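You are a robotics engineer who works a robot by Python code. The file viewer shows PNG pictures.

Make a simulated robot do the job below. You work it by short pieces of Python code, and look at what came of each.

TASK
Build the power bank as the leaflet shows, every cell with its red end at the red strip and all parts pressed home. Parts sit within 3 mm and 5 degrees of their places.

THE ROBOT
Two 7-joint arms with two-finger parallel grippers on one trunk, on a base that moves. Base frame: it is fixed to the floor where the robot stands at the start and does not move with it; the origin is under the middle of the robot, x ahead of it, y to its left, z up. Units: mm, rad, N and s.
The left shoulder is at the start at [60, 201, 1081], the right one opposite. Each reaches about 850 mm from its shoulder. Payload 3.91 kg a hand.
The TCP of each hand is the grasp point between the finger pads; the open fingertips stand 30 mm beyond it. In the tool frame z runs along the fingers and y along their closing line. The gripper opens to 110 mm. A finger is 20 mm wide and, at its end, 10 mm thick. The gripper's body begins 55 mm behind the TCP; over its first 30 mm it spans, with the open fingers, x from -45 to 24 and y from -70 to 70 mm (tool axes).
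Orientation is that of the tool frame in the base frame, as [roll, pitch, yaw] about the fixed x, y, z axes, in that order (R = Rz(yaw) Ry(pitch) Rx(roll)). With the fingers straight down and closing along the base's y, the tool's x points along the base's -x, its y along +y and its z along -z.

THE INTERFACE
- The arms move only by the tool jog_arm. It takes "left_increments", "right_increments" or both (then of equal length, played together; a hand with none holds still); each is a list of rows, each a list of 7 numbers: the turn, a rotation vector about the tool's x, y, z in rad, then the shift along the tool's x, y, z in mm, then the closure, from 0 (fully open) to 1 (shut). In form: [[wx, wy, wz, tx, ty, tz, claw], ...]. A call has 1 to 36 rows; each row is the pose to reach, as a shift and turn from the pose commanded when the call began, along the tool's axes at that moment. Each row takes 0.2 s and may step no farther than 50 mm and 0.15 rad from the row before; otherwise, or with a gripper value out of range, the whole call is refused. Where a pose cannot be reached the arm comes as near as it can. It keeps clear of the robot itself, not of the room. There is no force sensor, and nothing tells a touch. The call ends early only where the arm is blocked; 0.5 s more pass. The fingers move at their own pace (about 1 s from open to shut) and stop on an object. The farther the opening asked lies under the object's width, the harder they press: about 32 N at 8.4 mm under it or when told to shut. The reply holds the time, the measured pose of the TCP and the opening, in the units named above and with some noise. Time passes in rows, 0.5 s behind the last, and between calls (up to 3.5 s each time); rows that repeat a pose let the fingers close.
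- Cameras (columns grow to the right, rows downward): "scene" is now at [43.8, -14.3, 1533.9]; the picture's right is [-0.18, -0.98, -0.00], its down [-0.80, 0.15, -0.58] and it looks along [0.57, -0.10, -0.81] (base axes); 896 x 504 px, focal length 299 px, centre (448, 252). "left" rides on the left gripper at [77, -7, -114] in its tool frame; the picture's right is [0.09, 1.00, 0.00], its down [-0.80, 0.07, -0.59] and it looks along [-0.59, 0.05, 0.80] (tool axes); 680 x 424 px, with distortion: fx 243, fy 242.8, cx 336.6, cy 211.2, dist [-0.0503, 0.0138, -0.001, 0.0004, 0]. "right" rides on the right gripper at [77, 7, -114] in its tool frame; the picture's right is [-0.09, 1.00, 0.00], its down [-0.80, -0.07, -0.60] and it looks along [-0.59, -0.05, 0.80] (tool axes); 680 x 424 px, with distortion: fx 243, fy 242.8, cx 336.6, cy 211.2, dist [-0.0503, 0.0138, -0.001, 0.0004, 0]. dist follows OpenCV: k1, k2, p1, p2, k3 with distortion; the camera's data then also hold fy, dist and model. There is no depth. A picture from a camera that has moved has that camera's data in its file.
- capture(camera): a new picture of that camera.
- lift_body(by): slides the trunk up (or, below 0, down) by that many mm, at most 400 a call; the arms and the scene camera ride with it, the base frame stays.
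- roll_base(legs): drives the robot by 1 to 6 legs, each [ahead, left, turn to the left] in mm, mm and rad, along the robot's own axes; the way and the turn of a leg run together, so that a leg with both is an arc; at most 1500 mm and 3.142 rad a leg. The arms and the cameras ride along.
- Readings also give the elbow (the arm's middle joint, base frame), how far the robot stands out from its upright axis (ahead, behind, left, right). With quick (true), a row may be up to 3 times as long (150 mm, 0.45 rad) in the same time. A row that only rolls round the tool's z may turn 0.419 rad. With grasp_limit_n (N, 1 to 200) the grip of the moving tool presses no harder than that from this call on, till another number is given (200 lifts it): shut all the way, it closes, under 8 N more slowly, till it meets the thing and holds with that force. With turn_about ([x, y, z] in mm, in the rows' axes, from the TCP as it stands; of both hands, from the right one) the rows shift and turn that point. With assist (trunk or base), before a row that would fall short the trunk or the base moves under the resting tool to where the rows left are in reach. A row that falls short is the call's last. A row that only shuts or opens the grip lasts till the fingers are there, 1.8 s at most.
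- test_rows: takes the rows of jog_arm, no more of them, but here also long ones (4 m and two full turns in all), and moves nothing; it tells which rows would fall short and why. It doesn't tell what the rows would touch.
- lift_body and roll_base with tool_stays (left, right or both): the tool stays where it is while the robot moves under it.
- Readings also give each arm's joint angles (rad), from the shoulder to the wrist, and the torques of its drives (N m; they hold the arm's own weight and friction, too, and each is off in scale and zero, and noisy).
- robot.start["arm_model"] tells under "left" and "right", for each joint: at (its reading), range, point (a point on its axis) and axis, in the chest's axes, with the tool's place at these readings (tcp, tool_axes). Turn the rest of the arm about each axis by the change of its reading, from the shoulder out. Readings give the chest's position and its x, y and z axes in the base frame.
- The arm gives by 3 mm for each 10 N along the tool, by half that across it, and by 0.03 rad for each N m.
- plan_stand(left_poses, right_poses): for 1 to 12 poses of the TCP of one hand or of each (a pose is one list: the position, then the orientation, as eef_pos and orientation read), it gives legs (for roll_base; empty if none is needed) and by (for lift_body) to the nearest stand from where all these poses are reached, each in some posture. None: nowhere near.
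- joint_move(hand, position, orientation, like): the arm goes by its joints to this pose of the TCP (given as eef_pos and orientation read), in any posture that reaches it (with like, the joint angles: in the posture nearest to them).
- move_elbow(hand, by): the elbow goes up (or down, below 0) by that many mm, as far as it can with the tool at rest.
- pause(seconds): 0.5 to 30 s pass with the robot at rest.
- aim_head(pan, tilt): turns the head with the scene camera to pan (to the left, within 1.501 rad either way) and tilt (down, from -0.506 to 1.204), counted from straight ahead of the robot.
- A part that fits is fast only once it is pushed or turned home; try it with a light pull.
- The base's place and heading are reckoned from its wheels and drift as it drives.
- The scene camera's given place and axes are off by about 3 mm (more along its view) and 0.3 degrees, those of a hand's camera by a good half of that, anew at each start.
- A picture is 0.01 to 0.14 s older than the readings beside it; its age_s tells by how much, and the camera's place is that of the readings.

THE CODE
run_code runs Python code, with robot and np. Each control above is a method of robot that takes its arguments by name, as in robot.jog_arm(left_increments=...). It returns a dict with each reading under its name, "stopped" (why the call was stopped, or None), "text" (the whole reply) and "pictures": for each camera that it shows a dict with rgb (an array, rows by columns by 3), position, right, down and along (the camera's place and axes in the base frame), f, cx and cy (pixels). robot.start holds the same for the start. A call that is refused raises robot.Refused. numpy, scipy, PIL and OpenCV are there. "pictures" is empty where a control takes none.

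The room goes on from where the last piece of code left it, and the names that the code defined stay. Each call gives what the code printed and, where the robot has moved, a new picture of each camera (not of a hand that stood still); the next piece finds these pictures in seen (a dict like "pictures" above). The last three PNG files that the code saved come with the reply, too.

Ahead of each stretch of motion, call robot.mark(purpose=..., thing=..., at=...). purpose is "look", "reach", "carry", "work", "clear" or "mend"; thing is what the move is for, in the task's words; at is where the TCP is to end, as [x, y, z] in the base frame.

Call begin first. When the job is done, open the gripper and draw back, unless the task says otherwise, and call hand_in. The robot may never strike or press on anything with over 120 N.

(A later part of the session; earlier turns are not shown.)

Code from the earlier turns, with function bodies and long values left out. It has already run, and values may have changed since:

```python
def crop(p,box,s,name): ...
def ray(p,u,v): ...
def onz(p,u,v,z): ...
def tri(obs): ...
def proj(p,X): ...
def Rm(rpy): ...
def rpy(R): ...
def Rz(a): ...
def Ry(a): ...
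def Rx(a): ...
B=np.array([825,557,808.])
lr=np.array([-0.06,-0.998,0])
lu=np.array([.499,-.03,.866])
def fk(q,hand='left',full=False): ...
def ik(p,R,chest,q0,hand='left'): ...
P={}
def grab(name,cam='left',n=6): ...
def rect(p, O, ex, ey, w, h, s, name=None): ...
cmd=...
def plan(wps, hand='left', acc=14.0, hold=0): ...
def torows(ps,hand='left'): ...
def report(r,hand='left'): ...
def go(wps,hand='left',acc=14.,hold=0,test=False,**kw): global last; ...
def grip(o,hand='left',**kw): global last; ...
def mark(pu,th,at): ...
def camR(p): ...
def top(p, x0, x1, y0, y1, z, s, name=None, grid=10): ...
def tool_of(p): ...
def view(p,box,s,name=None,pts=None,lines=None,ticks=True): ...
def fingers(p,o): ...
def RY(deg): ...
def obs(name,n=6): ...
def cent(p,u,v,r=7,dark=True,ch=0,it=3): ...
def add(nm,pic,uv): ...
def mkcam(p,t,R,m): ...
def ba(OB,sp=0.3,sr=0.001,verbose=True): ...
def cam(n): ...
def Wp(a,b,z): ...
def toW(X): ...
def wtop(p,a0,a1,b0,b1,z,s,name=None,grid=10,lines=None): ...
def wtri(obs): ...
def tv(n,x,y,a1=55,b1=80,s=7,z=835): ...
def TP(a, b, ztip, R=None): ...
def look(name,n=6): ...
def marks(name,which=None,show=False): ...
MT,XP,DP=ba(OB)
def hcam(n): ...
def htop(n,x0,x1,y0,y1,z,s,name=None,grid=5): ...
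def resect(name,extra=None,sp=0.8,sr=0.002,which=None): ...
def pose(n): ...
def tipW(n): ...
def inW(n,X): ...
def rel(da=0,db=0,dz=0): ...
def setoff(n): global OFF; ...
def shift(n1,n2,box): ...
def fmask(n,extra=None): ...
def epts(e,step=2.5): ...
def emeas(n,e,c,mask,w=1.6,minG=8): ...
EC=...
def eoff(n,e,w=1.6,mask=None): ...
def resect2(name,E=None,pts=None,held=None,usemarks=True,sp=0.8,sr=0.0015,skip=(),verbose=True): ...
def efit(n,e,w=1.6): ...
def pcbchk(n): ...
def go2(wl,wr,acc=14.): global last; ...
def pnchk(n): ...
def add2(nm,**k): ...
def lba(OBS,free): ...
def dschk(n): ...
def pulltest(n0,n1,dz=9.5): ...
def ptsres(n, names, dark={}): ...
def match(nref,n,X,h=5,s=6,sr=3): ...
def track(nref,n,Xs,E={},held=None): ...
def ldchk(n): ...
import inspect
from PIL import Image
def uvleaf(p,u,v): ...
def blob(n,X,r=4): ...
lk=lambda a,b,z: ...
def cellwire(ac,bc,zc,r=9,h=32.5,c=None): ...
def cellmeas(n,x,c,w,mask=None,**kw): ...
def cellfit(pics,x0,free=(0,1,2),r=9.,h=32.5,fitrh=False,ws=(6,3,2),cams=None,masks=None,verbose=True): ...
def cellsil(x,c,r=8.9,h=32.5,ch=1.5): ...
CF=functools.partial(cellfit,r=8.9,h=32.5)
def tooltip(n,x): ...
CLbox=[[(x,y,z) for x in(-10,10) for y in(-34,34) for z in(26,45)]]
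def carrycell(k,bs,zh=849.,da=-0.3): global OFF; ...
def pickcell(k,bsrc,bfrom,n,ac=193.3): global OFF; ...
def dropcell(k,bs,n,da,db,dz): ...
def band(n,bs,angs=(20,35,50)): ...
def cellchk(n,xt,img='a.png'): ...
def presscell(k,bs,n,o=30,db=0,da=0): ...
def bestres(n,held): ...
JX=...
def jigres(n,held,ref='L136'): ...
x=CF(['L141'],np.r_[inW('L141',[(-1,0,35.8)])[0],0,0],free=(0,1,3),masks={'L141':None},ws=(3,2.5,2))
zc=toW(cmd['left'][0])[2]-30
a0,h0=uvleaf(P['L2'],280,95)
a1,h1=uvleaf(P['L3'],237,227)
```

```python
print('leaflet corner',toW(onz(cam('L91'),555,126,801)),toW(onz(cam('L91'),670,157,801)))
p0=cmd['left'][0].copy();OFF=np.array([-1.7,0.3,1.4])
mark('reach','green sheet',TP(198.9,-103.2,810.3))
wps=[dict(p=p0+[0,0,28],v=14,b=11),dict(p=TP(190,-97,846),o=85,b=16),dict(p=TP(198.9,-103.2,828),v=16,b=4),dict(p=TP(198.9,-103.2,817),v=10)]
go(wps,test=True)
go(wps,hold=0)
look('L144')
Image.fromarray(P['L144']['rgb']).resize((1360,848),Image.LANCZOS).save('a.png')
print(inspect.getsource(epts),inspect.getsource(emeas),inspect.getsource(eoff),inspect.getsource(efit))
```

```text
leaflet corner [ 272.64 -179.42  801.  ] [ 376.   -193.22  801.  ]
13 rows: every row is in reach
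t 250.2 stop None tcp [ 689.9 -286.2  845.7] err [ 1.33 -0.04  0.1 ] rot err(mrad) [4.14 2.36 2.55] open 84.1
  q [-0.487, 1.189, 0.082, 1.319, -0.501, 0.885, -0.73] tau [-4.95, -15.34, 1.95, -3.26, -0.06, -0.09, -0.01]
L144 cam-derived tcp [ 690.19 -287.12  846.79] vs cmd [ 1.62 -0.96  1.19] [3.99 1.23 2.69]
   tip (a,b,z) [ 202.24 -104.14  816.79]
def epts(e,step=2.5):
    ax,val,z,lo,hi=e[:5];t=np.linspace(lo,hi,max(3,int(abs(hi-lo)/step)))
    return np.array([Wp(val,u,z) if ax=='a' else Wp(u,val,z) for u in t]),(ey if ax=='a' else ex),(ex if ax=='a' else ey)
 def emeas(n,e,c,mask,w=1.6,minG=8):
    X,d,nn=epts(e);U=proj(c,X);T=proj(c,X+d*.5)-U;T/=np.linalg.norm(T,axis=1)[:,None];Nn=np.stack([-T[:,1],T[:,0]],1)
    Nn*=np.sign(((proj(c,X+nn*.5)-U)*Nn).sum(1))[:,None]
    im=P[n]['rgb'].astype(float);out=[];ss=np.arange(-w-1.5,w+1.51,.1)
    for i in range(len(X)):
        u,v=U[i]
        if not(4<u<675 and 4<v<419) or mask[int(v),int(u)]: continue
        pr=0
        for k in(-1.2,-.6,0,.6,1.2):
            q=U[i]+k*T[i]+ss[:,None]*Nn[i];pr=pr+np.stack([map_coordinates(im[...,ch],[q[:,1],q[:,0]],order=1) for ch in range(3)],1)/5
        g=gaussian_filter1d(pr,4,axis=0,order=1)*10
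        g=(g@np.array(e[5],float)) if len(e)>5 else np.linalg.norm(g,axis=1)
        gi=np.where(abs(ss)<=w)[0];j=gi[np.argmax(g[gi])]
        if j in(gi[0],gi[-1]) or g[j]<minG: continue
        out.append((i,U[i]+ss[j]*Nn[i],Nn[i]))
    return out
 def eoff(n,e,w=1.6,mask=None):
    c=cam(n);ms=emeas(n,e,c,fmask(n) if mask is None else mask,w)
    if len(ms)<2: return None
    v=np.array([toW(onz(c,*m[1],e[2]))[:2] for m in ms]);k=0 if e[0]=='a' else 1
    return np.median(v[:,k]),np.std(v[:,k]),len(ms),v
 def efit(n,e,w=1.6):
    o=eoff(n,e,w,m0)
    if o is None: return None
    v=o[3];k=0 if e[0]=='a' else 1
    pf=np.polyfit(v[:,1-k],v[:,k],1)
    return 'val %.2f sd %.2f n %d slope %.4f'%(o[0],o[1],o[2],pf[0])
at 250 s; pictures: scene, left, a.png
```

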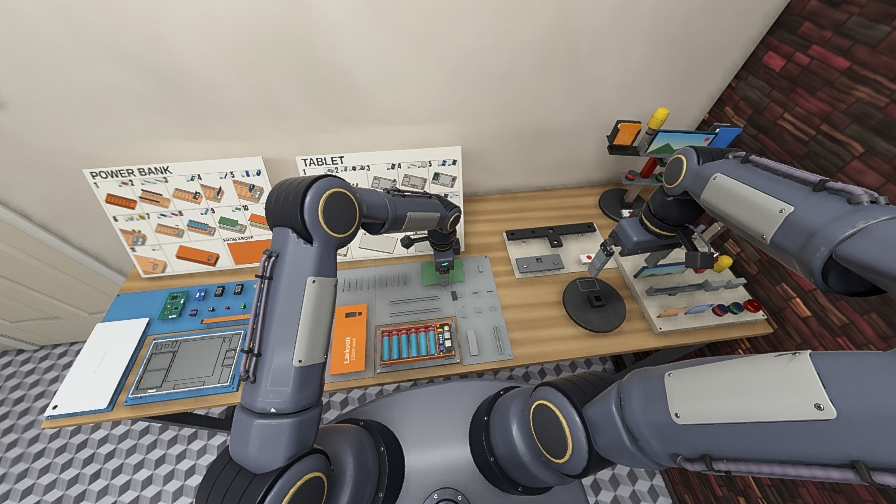

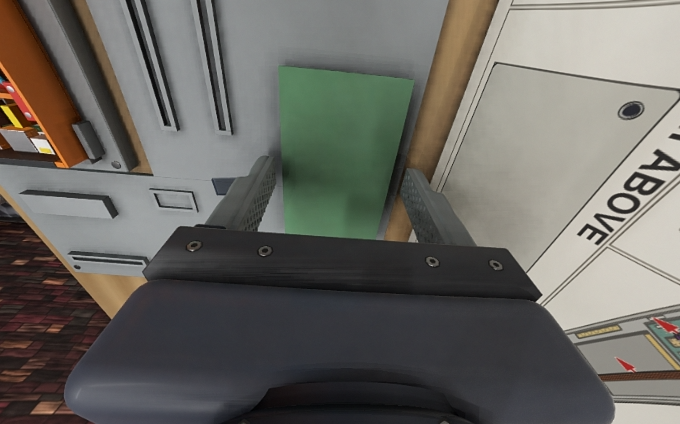

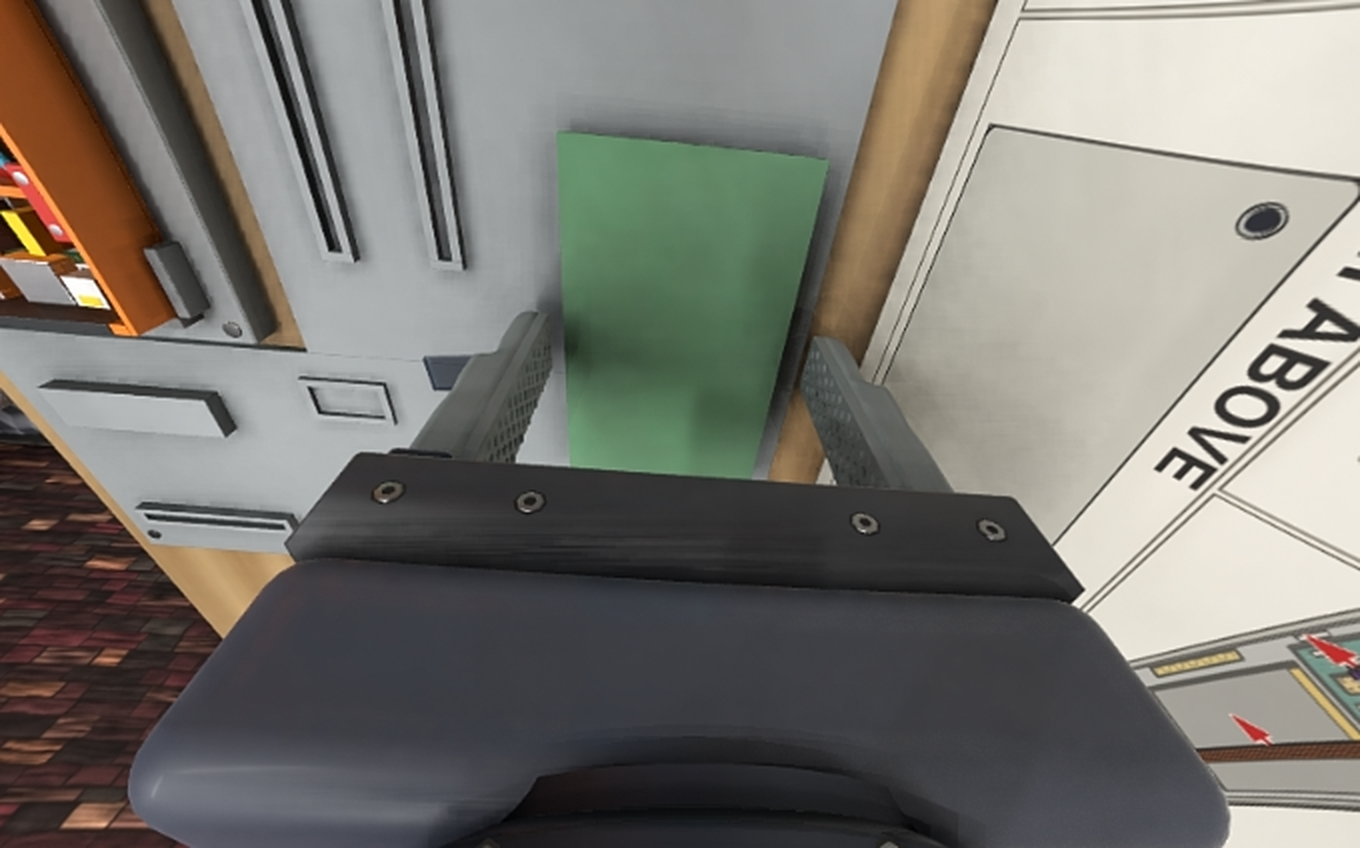

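```python
def shedges(z): return {'near':['a',162.3,z,-160,-46,(-.5,1,-.5)],'far':['a',236.1,z,-160,-46,(.5,-1,.5)],'left':['b',-43.5,z,165,233,(.5,-1,.5)],'right':['b',-162.8,z,165,233,(-.5,1,-.5)]}
for n in ['L144','L101','L108','L91','L65','L54','L113','L80']:
    m0=fmask(n);s=n+' cam %s '%toW(cam(n)['position']).round()
    for k,e in shedges(812.6).items():
        o=efit(n,e,3)
        if o: s+='\n     %s %s'%(k,o)
    print(s)
```

```text
L144 cam [194. -28. 961.] 
     near val 163.16 sd 0.11 n 33 slope 0.0006
     far val 237.64 sd 0.07 n 15 slope 0.0011
     left val -43.31 sd 0.06 n 27 slope 0.0014
L101 cam [ 116. -103.  962.] 
     near val 162.47 sd 0.05 n 29 slope 0.0004
     far val 236.98 sd 0.05 n 32 slope 0.0004
     right val -163.08 sd 0.10 n 27 slope -0.0005
L108 cam [ 117. -103.  957.] 
     near val 162.45 sd 0.04 n 29 slope -0.0002
     far val 236.91 sd 0.05 n 31 slope -0.0008
     right val -163.07 sd 0.09 n 27 slope 0.0022
L91 cam [ 116. -144.  970.] 
     near val 162.35 sd 0.05 n 14 slope 0.0009
     far val 236.84 sd 0.05 n 17 slope -0.0003
     right val -163.01 sd 0.06 n 27 slope -0.0005
L65 cam [ 172. -129.  956.] 
     near val 162.78 sd 0.06 n 17 slope -0.0030
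     far val 237.31 sd 0.04 n 18 slope -0.0005
     right val -163.07 sd 0.10 n 27 slope 0.0015
L54 cam [ 103. -192.  973.] 
     near val 162.15 sd 0.11 n 45 slope -0.0015
     far val 236.45 sd 0.15 n 26 slope -0.0005
     left val -43.82 sd 0.05 n 27 slope -0.0008
     right val -163.15 sd 0.03 n 4 slope -0.0092
L113 cam [ 26.  14. 981.] 
     near val 161.36 sd 0.07 n 33 slope -0.0006
     far val 235.89 sd 0.12 n 41 slope -0.0023
     left val -42.88 sd 0.15 n 27 slope 0.0029
L80 cam [201.  64. 969.] 
     left val -42.46 sd 0.06 n 6 slope -0.0012
at 250 s; pictures: none, as the robot has not moved
```

```python
go([dict(p=rel(-1.4,0.5,-7.4),v=4)],hold=0)
look('L145')
def shm(n,z,w=3):
    global m0
    m0=fmask(n);R_={}
    for k,e in shedges(z).items():
        if k=='near': e[1]=163.0
        if k=='far': e[1]=237.5
        o=efit(n,e,w)
        if o: print('  ',k,o)
shm('L145',812.3)
view(cam('L145'),(240,50,440,240),5,'a.png');
```

```text
t 251.1 stop None tcp [ 686.3 -284.3  838.5] err [-0.9   1.28  0.3 ] rot err(mrad) [4.14 2.36 2.55] open 84.1
  q [-0.485, 1.196, 0.079, 1.332, -0.504, 0.866, -0.724] tau [-4.93, -15.3, 2.02, -3.37, -0.08, -0.12, -0.04]
L145 cam-derived tcp [ 686.13 -285.09  839.21] vs cmd [-1.07  0.48  1.01] [2.47 1.82 1.52]
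   tip (a,b,z) [ 198.06 -102.41  809.21]
   near val 161.95 sd 0.13 n 23 slope 0.0029
   far val 236.34 sd 0.06 n 9 slope 0.0015
   left val -42.61 sd 0.06 n 27 slope -0.0006
at 251 s; pictures: scene, left, a.png
```

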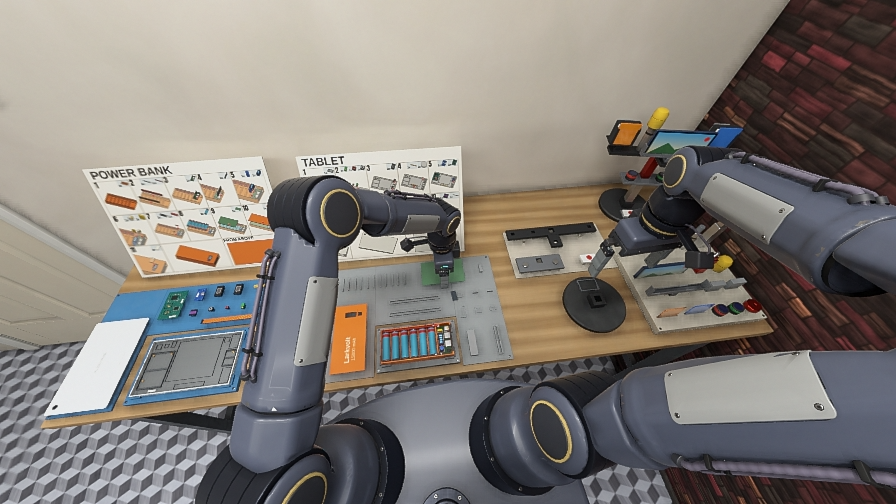

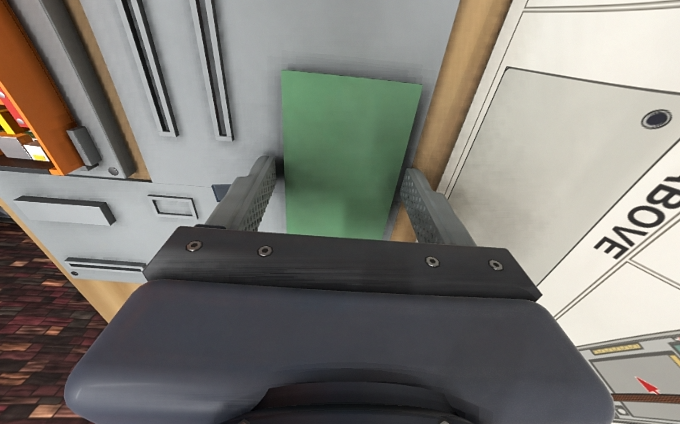

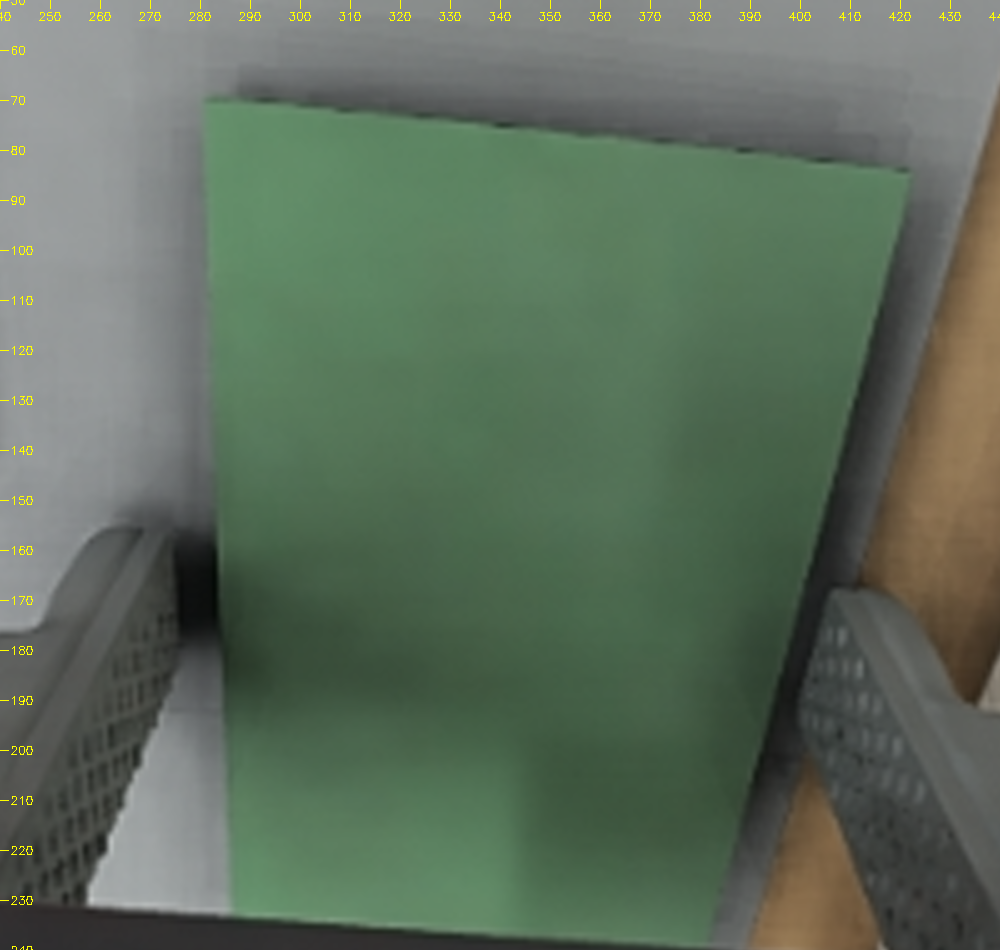

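```python
grip(69,grasp_limit_n=12)
look('L146');shm('L146',812.3)
view(cam('L146'),(240,50,440,240),5,'a.png');
```

```text
t 252.8 stop None tcp [ 686.7 -284.6  839.6] err [-0.5   0.98  1.4 ] rot err(mrad) [-2.96  0.77  1.54] open 74.0
  q [-0.483, 1.192, 0.08, 1.335, -0.504, 0.86, -0.726] tau [-4.74, -13.93, 1.33, -3.1, -0.14, 0.12, -0.06]
L146 cam-derived tcp [ 688.25 -285.01  840.49] vs cmd [1.04 0.57 2.29] [-1.18 -0.42  2.29]
   tip (a,b,z) [ 200.24 -102.3   810.49]
   near val 163.00 sd 0.08 n 25 slope 0.0000
   far val 237.84 sd 0.07 n 11 slope 0.0005
   left val -43.03 sd 0.06 n 27 slope 0.0005
at 253 s; pictures: scene, left, a.png
```

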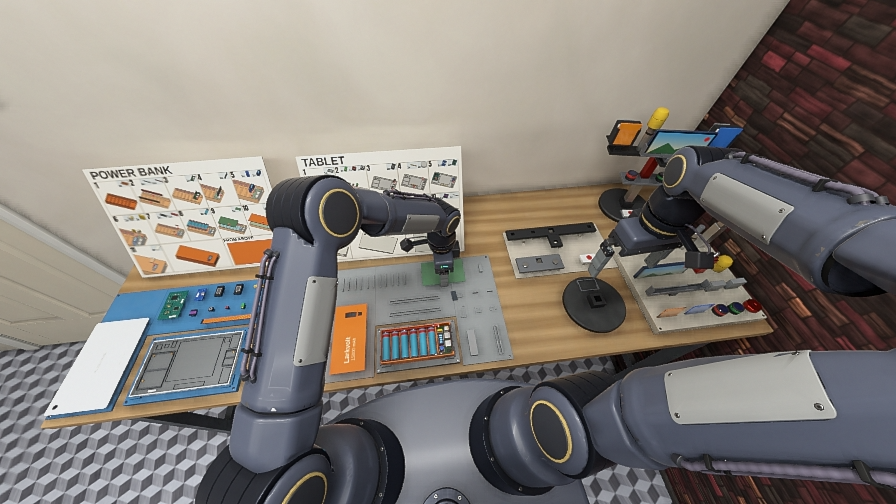

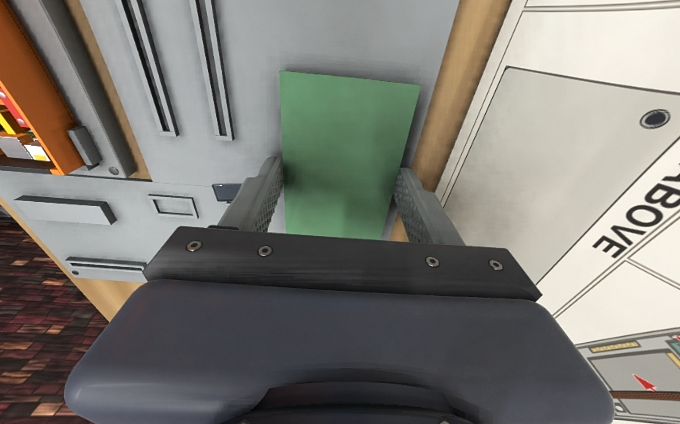

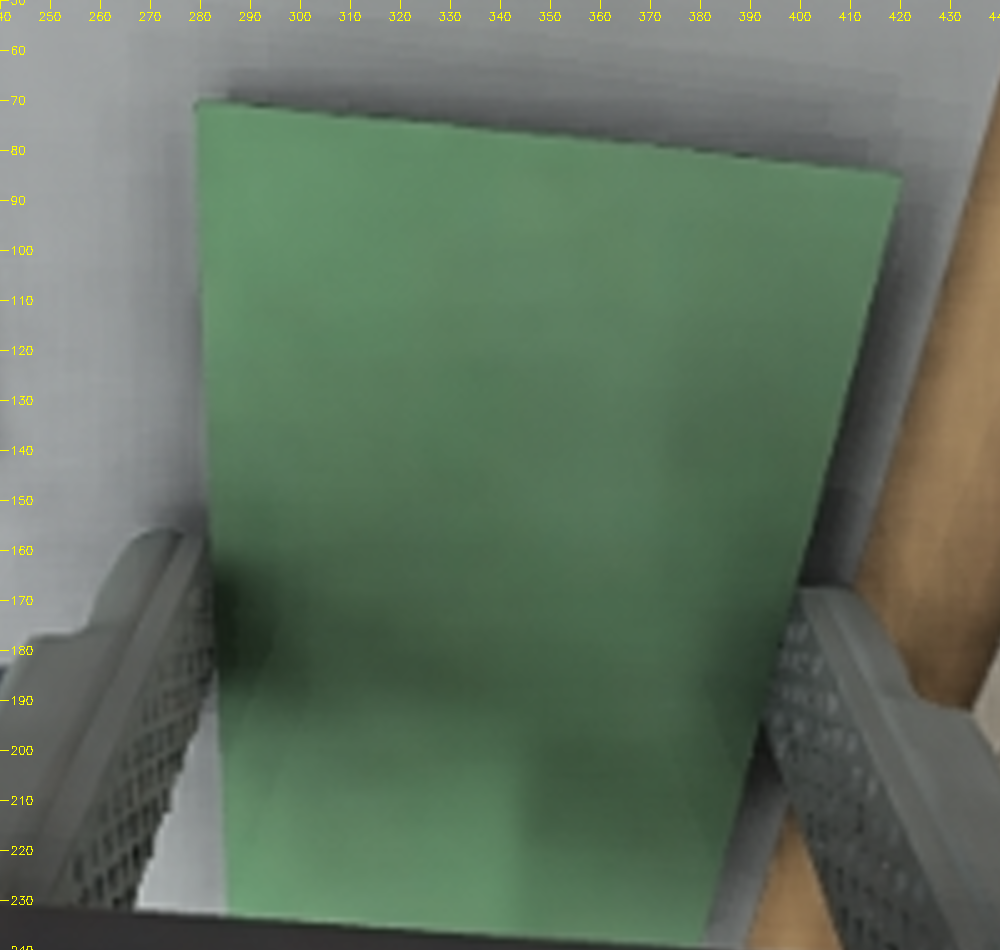

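```python
SHbox=[[(x,y,z) for x in(-61,60) for y in(-37.2,37.6) for z in(27.5,29)]]
p0=cmd['left'][0].copy();OFF=np.array([-0.6,0.6,2.0])
mark('carry','green sheet',TP(-0.4,3.7,835))
go([dict(p=p0+[0,0,44],v=14,b=24),dict(p=TP(5,0.5,854),v=36,b=8),dict(p=TP(-0.4,3.7,841),v=7)],hold=1,acc=10)
look('L147');jigres('L147',SHbox);setoff('L147')
view(cam('L147'),(240,30,440,240),4.6,'a.png',lines=[[Wp(39.6,-60,834.6),Wp(39.6,66.45,834.6),Wp(-40.05,66.45,834.6),Wp(-40.05,-60,834.6)]]);
```

```text
t 256.2 stop None tcp [ 495.7 -166.9  870.2] err [0.84 1.03 1.2 ] rot err(mrad) [2.32 5.47 1.55] open 74.0
  q [-0.62, 0.75, -0.054, 2.234, -0.637, 0.435, -0.431] tau [-3.42, -8.66, 0.93, -1.29, -0.08, -0.04, -0.03]
L147 cam-derived tcp [ 494.86 -167.66  870.24] vs cmd [-0.01  0.27  1.24] [1.88 5.15 1.57]
   tip (a,b,z) [  0.05   3.45 840.24]
   resect2 {} pts 5 [0.73 0.73 0.14] [ 0.09 -0.22  0.05] med px 0.24 tip [  0.75   4.23 840.38]
   resect2 {} pts 2 [ 0.78  0.72 -0.05] [ 0.06 -0.1  -0.03] med px 0.15 tip [  0.79   4.22 840.19]
   OFF [0.62 1.04 1.19]
at 256 s; pictures: scene, left, a.png
```

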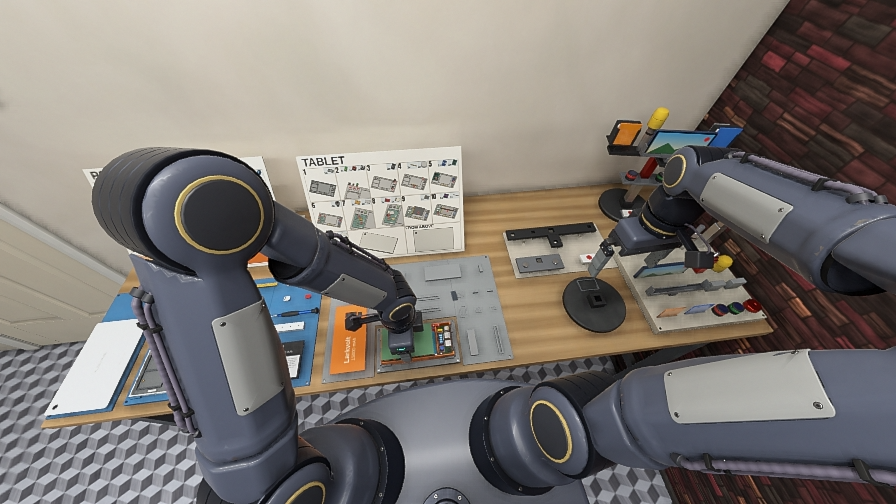

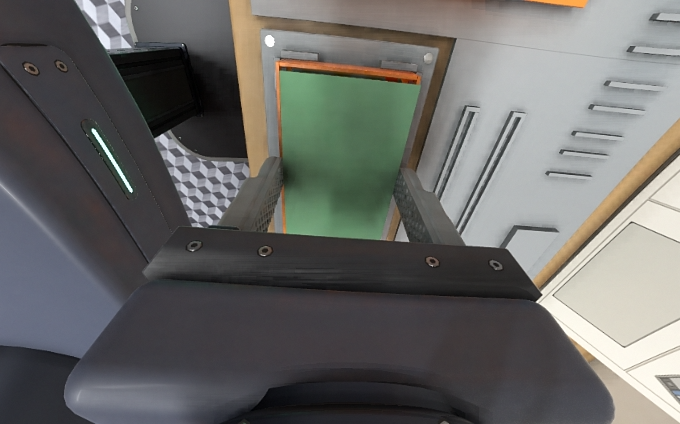

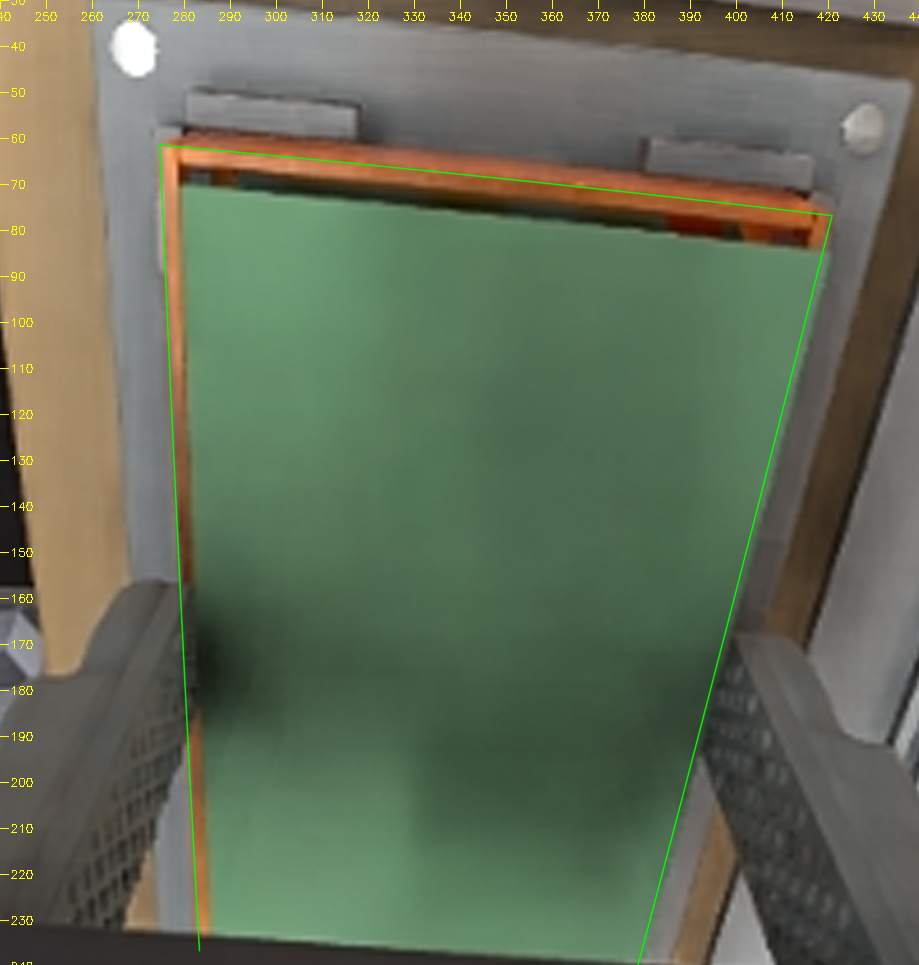

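```python
def shres(n,far=False):
    global m0
    DP.pop(n,None);pts=[]
    for X in JX:
        uv=match('L136',n,X)
        if uv is not None: pts.append((X,uv))
    resect3(n,pts=pts,E={},usemarks=False,verbose=False)
    E={k:EC[k] for k in ('nearO','leftO','leftI')}
    if far: E['farO']=EC['farO']
    resect3(n,init=DP[n].copy(),pts=pts[:2],E=E,usemarks=False);setoff(n)
    z=tipW(n)[2]+1.9;t=tipW(n);m0=fmask(n)
    for k,e in {'near':['a',t[0]-37.2,z,-40,58,(-.7,1,-.3)],'far':['a',t[0]+37.6,z,-40,58,(.5,-1,.5)],'left':['b',t[1]+59.3,z,-33,33,(.7,-1,.3)],'nearO':EC['nearO']}.items():
        print('  ',k,efit(n,e,2))
    view(cam(n),(240,30,440,240),4.6,'a.png')
shres('L147')
```

```text
resect2 {'nearO': 21, 'leftO': 7, 'leftI': 28} pts 2 [0.8  0.65 0.08] [ 0.33 -0.17 -0.07] med px 0.23 tip [  0.82   4.15 840.32]
   OFF [0.64 0.98 1.32]
   near val -36.38 sd 0.08 n 25 slope -0.0013
   far val 38.34 sd 0.10 n 25 slope 0.0021
   left val 63.45 sd 0.10 n 26 slope 0.0012
   nearO val -40.21 sd 0.43 n 25 slope 0.0027
at 256 s; pictures: a.png
```

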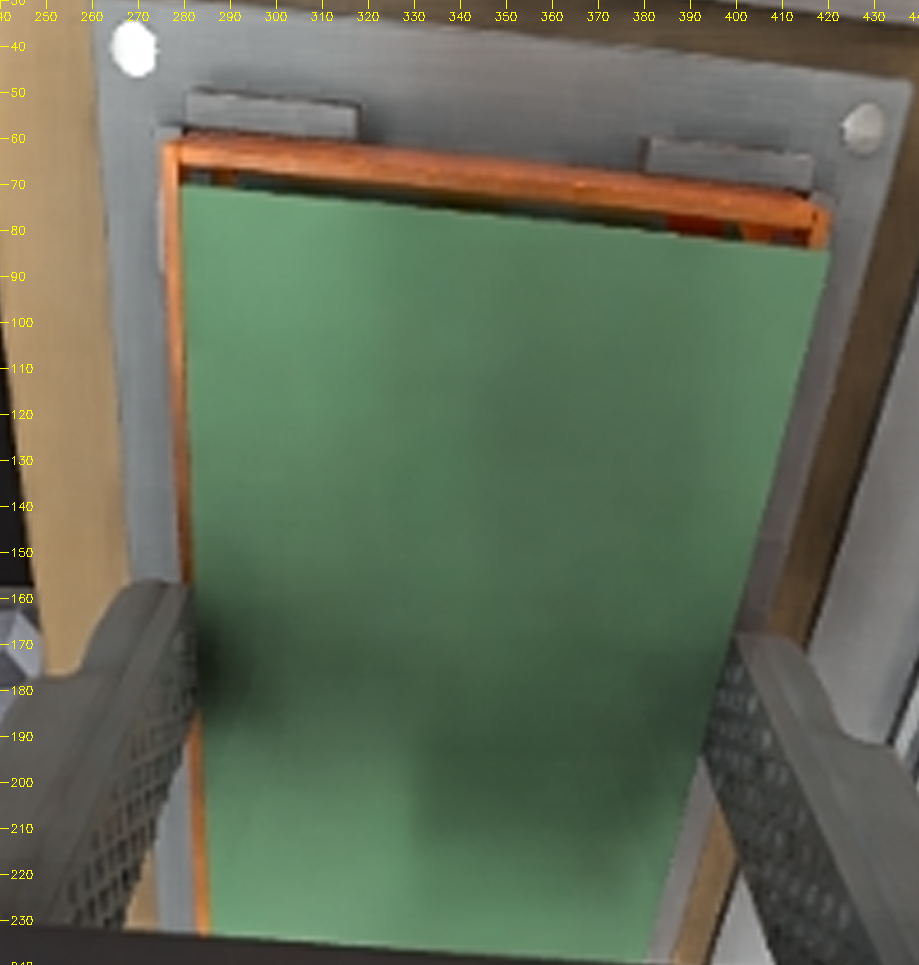

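```python
go([dict(p=rel(-0.6,-0.2,-5.5),v=3)],hold=0)
look('L148');shres('L148',far=True)
```

```text
t 257.0 stop None tcp [ 493.9 -165.2  864.9] err [-0.35  2.89  1.4 ] rot err(mrad) [ 0.33  5.58 -0.46] open 74.0
  q [-0.628, 0.768, -0.066, 2.236, -0.646, 0.414, -0.421] tau [-3.27, -8.34, 0.74, -1.14, -0.08, -0.06, -0.02]
L148 cam-derived tcp [ 494.54 -166.79  865.6 ] vs cmd [0.29 1.3  2.1 ] [2.5  5.67 0.9 ]
   tip (a,b,z) [ -0.32   4.31 835.6 ]
   resect2 {'nearO': 24, 'leftO': 12, 'leftI': 28, 'farO': 27} pts 2 [-0.25 -0.59 -0.73] [ 0.26 -0.09 -0.78] med px 0.2 tip [ -0.54   3.72 834.86]
   OFF [-0.12  0.79  1.36]
   near val -37.68 sd 0.08 n 25 slope -0.0002
   far val 36.94 sd 0.15 n 27 slope 0.0043
   left val 63.02 sd 0.08 n 26 slope 0.0003
   nearO val -40.11 sd 0.26 n 25 slope 0.0021
at 257 s; pictures: scene, left, a.png
```

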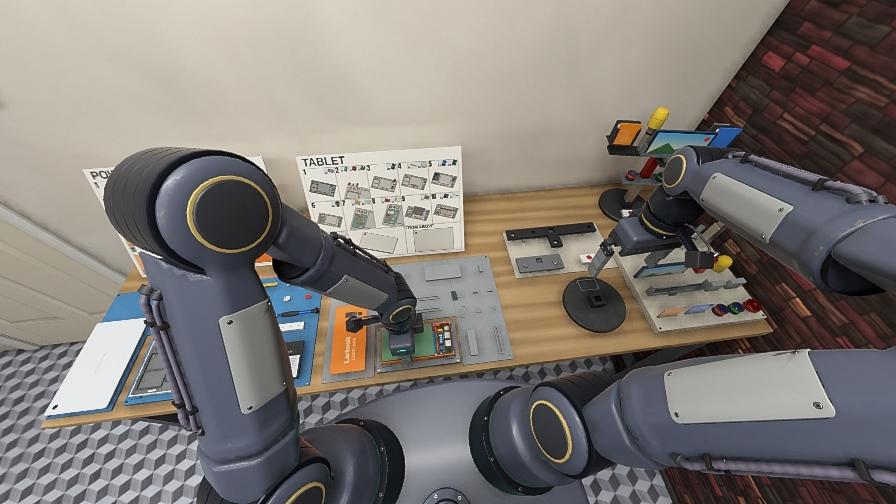

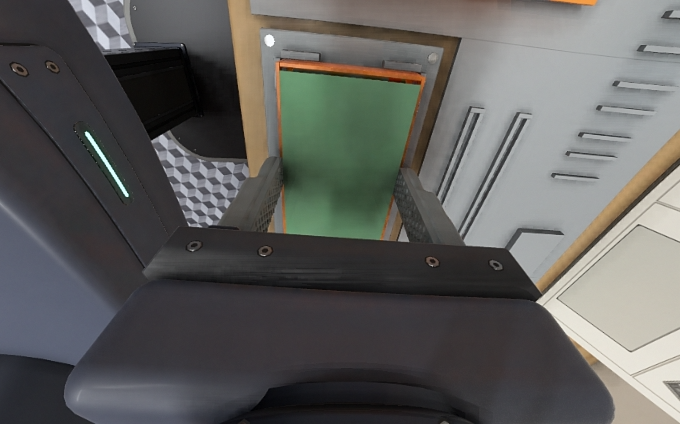

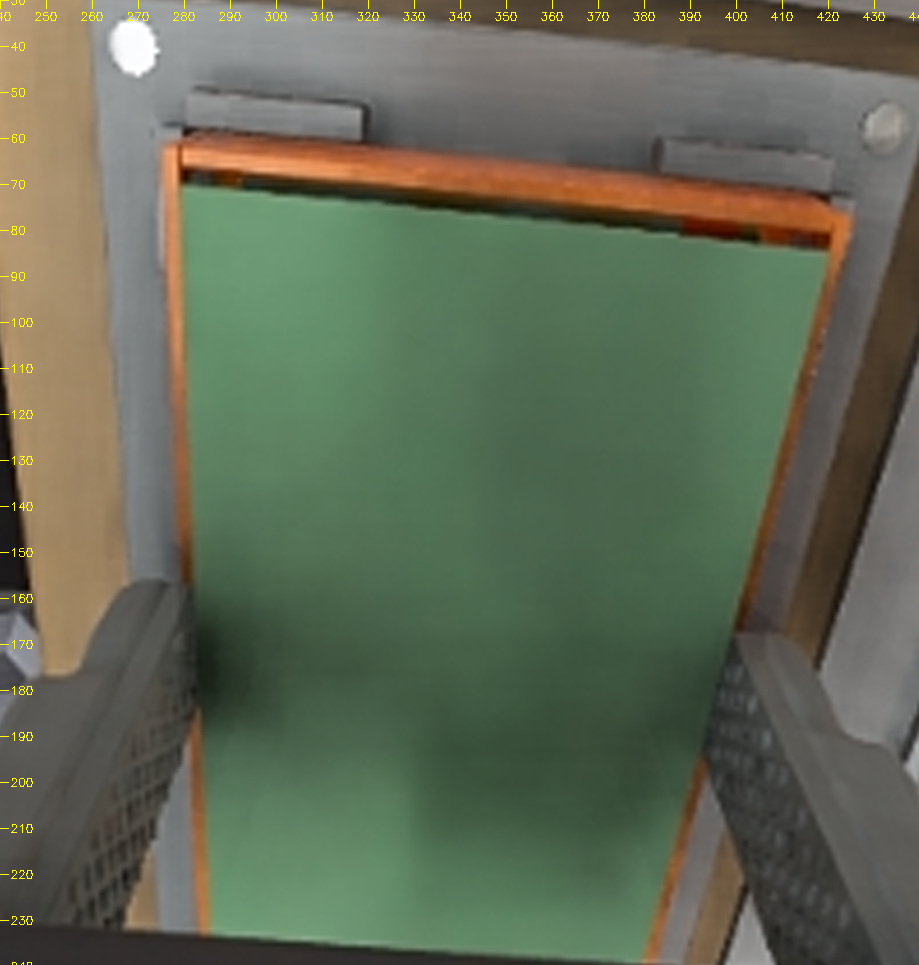

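```python
mark('clear','green sheet',cmd['left'][0])
grip(79)
look('L149')
def shres2(n,z):
    global m0
    DP.pop(n,None);pts=[]
    for X in JX:
        uv=match('L136',n,X)
        if uv is not None: pts.append((X,uv))
    resect3(n,pts=pts,E={},usemarks=False,verbose=False)
    E={k:EC[k] for k in ('nearO','leftO','leftI','farO')}
    resect3(n,init=DP[n].copy(),pts=pts[:2],E=E,usemarks=False);setoff(n);m0=fmask(n)
    for k,e in {'near':['a',-37.6,z,-40,58,(-.3,1,.3)],'far':['a',37.1,z,-40,58,(.3,-1,-.3)],'left':['b',63,z,-33,33,(.3,-1,-.3)]}.items():
        print('  ',k,efit(n,e,2.5))
    view(cam(n),(240,30,440,240),4.6,'a.png')
shres2('L149',833.4)
```

```text
t 258.4 stop None tcp [ 493.4 -164.9  865.2] err [-0.85  3.19  1.7 ] rot err(mrad) [ 2.15  2.47 -0.45] open 80.9
  q [-0.632, 0.766, -0.068, 2.238, -0.648, 0.414, -0.417] tau [-2.57, -8.99, 1.19, -1.08, 0.06, 0.09, -0.09]
L149 cam-derived tcp [ 494.62 -167.02  866.58] vs cmd [0.36 1.07 3.08] [ 4.02  3.04 -0.75]
   tip (a,b,z) [ -0.16   4.14 836.58]
   resect2 {'nearO': 31, 'leftO': 22, 'leftI': 28, 'farO': 31} pts 2 [-0.79 -0.14 -0.55] [ 0.05 -0.01  0.2 ] med px 0.1 tip [ -0.94   3.95 836.03]
   OFF [-0.52  1.05  2.53]
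   near val -37.54 sd 0.13 n 39 slope 0.0002
   far val 36.81 sd 0.10 n 38 slope 0.0025
   left val 63.58 sd 0.06 n 26 slope 0.0001
at 258 s; pictures: scene, left, a.png
```

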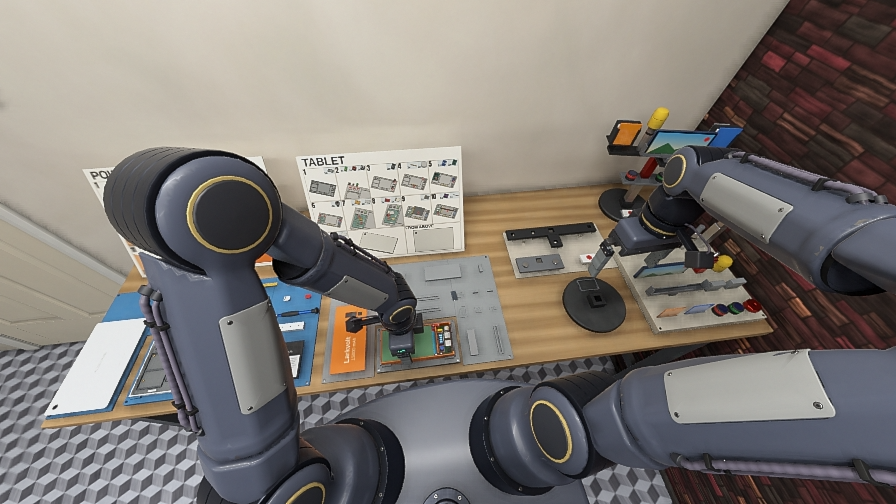

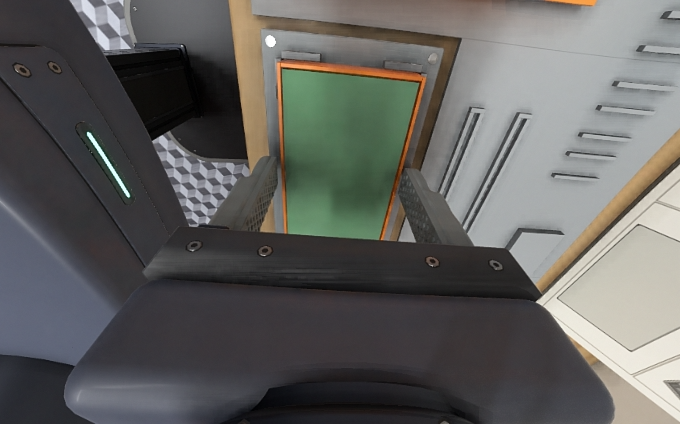

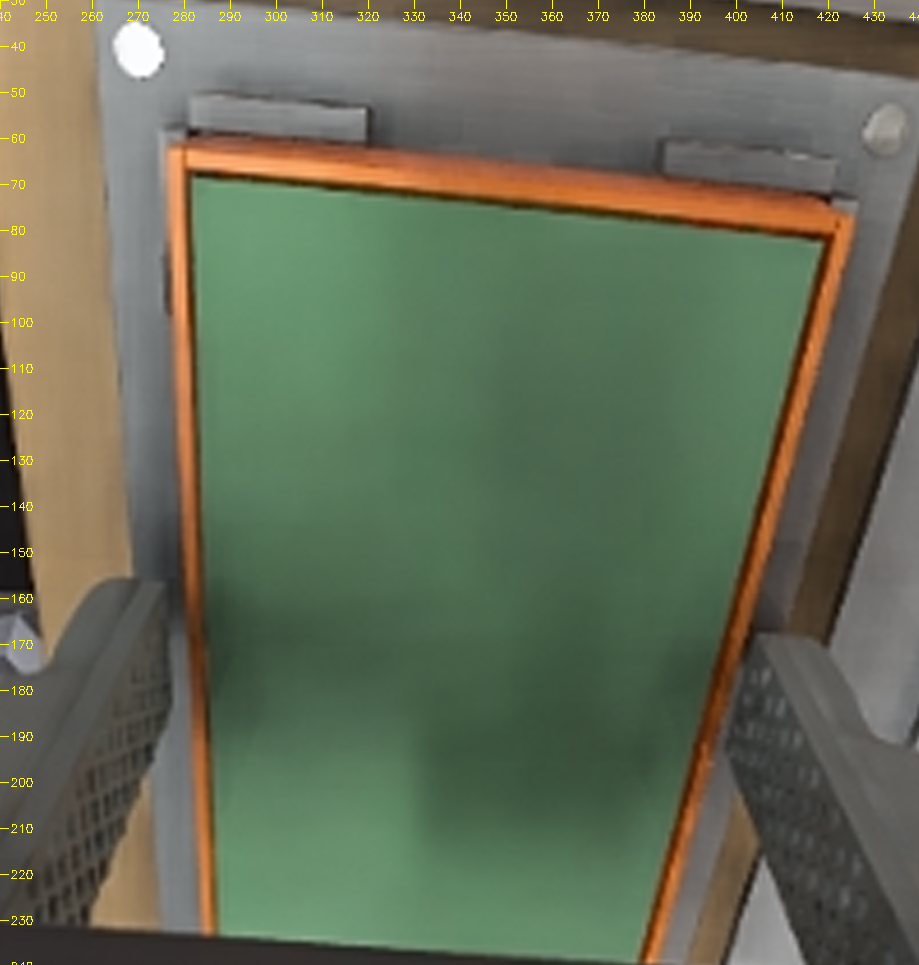

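```python
mark('work','green sheet',rel(0,0,-2.5))
go([dict(p=rel(0.3,-0.5,1.5),v=2)])
grip(36)
zc=toW(cmd['left'][0])[2]-30
go([dict(p=rel(0,0,824.2-zc),v=4)],hold=1)
look('L150');shres2('L150',833.4)
```

```text
t 259.5 stop None tcp [ 491.7 -166.3  867.2] err [-2.82  2.31  2.2 ] rot err(mrad) [ 3.96 -0.83  0.54] open 80.1
  q [-0.641, 0.763, -0.07, 2.241, -0.649, 0.415, -0.41] tau [-2.87, -8.95, 0.68, -1.29, -0.05, -0.04, -0.01]
t 262.5 stop None tcp [ 493.3 -166.6  866.3] err [-1.22  2.01  1.3 ] rot err(mrad) [ 8.26  4.1  -1.44] open 38.3
  q [-0.63, 0.764, -0.061, 2.234, -0.642, 0.426, -0.421] tau [-3.25, -9.01, 1.09, -1.55, 0.08, 0.09, -0.03]
t 263.7 stop None tcp [ 492.9 -166.8  863.1] err [-1.62  1.81  8.9 ] rot err(mrad) [-1.34 -5.52 -2.45] open 37.6
  q [-0.642, 0.777, -0.079, 2.239, -0.658, 0.396, -0.405] tau [-1.35, -2.64, 0.75, -0.23, 0.12, -0.55, -0.14]
L150 cam-derived tcp [ 493.65 -167.51  863.69] vs cmd [-0.87  1.1   9.49] [ 1.57 -2.65 -2.2 ]
   tip (a,b,z) [ -0.92   3.54 833.69]
   resect2 {'nearO': 24, 'leftO': 25, 'leftI': 28, 'farO': 24} pts 2 [ 0.21 -0.22  0.22] [-0.01 -0.27 -0.22] med px 0.1 tip [ -0.69   3.33 833.9 ]
   OFF [-0.57  0.93  9.7 ]
   near val -37.66 sd 0.12 n 22 slope 0.0033
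   far val 36.60 sd 0.07 n 21 slope 0.0014
   left val 63.48 sd 0.07 n 26 slope 0.0002
at 264 s; pictures: scene, left, a.png
```

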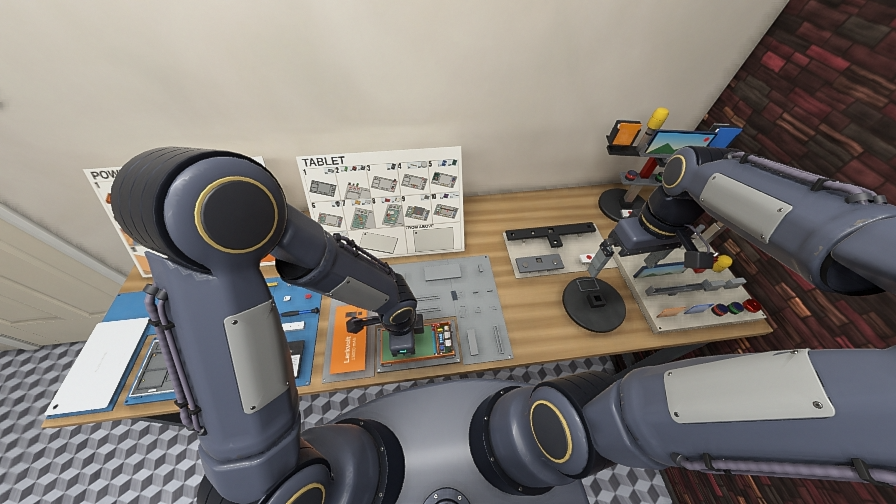

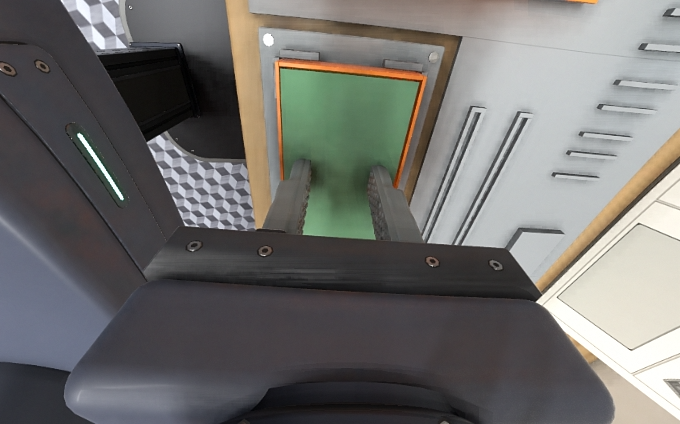

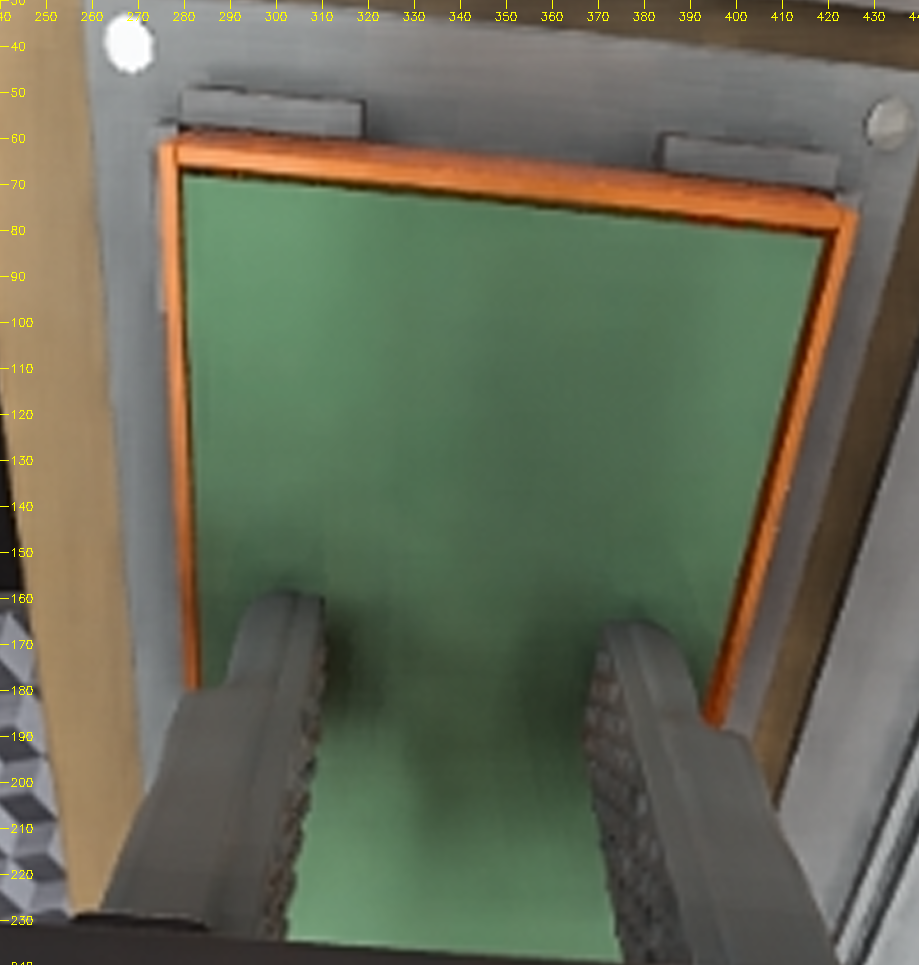

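```python
a=view(cam('L131'),(130,20,270,195),6)
b=view(cam('L127'),(110,0,250,175),6)
Image.fromarray(np.hstack([a,b])).save('a.png')
a=view(cam('L143'),(470,0,620,130),6)
b=view(cam('L143'),(250,0,400,130),6)
Image.fromarray(np.hstack([b,a])).save('b.png')
wtop('L143',-55,135,95,195,816.3,7,'c.png');
```

```text
at 264 s; pictures: a.png, b.png, c.png
```

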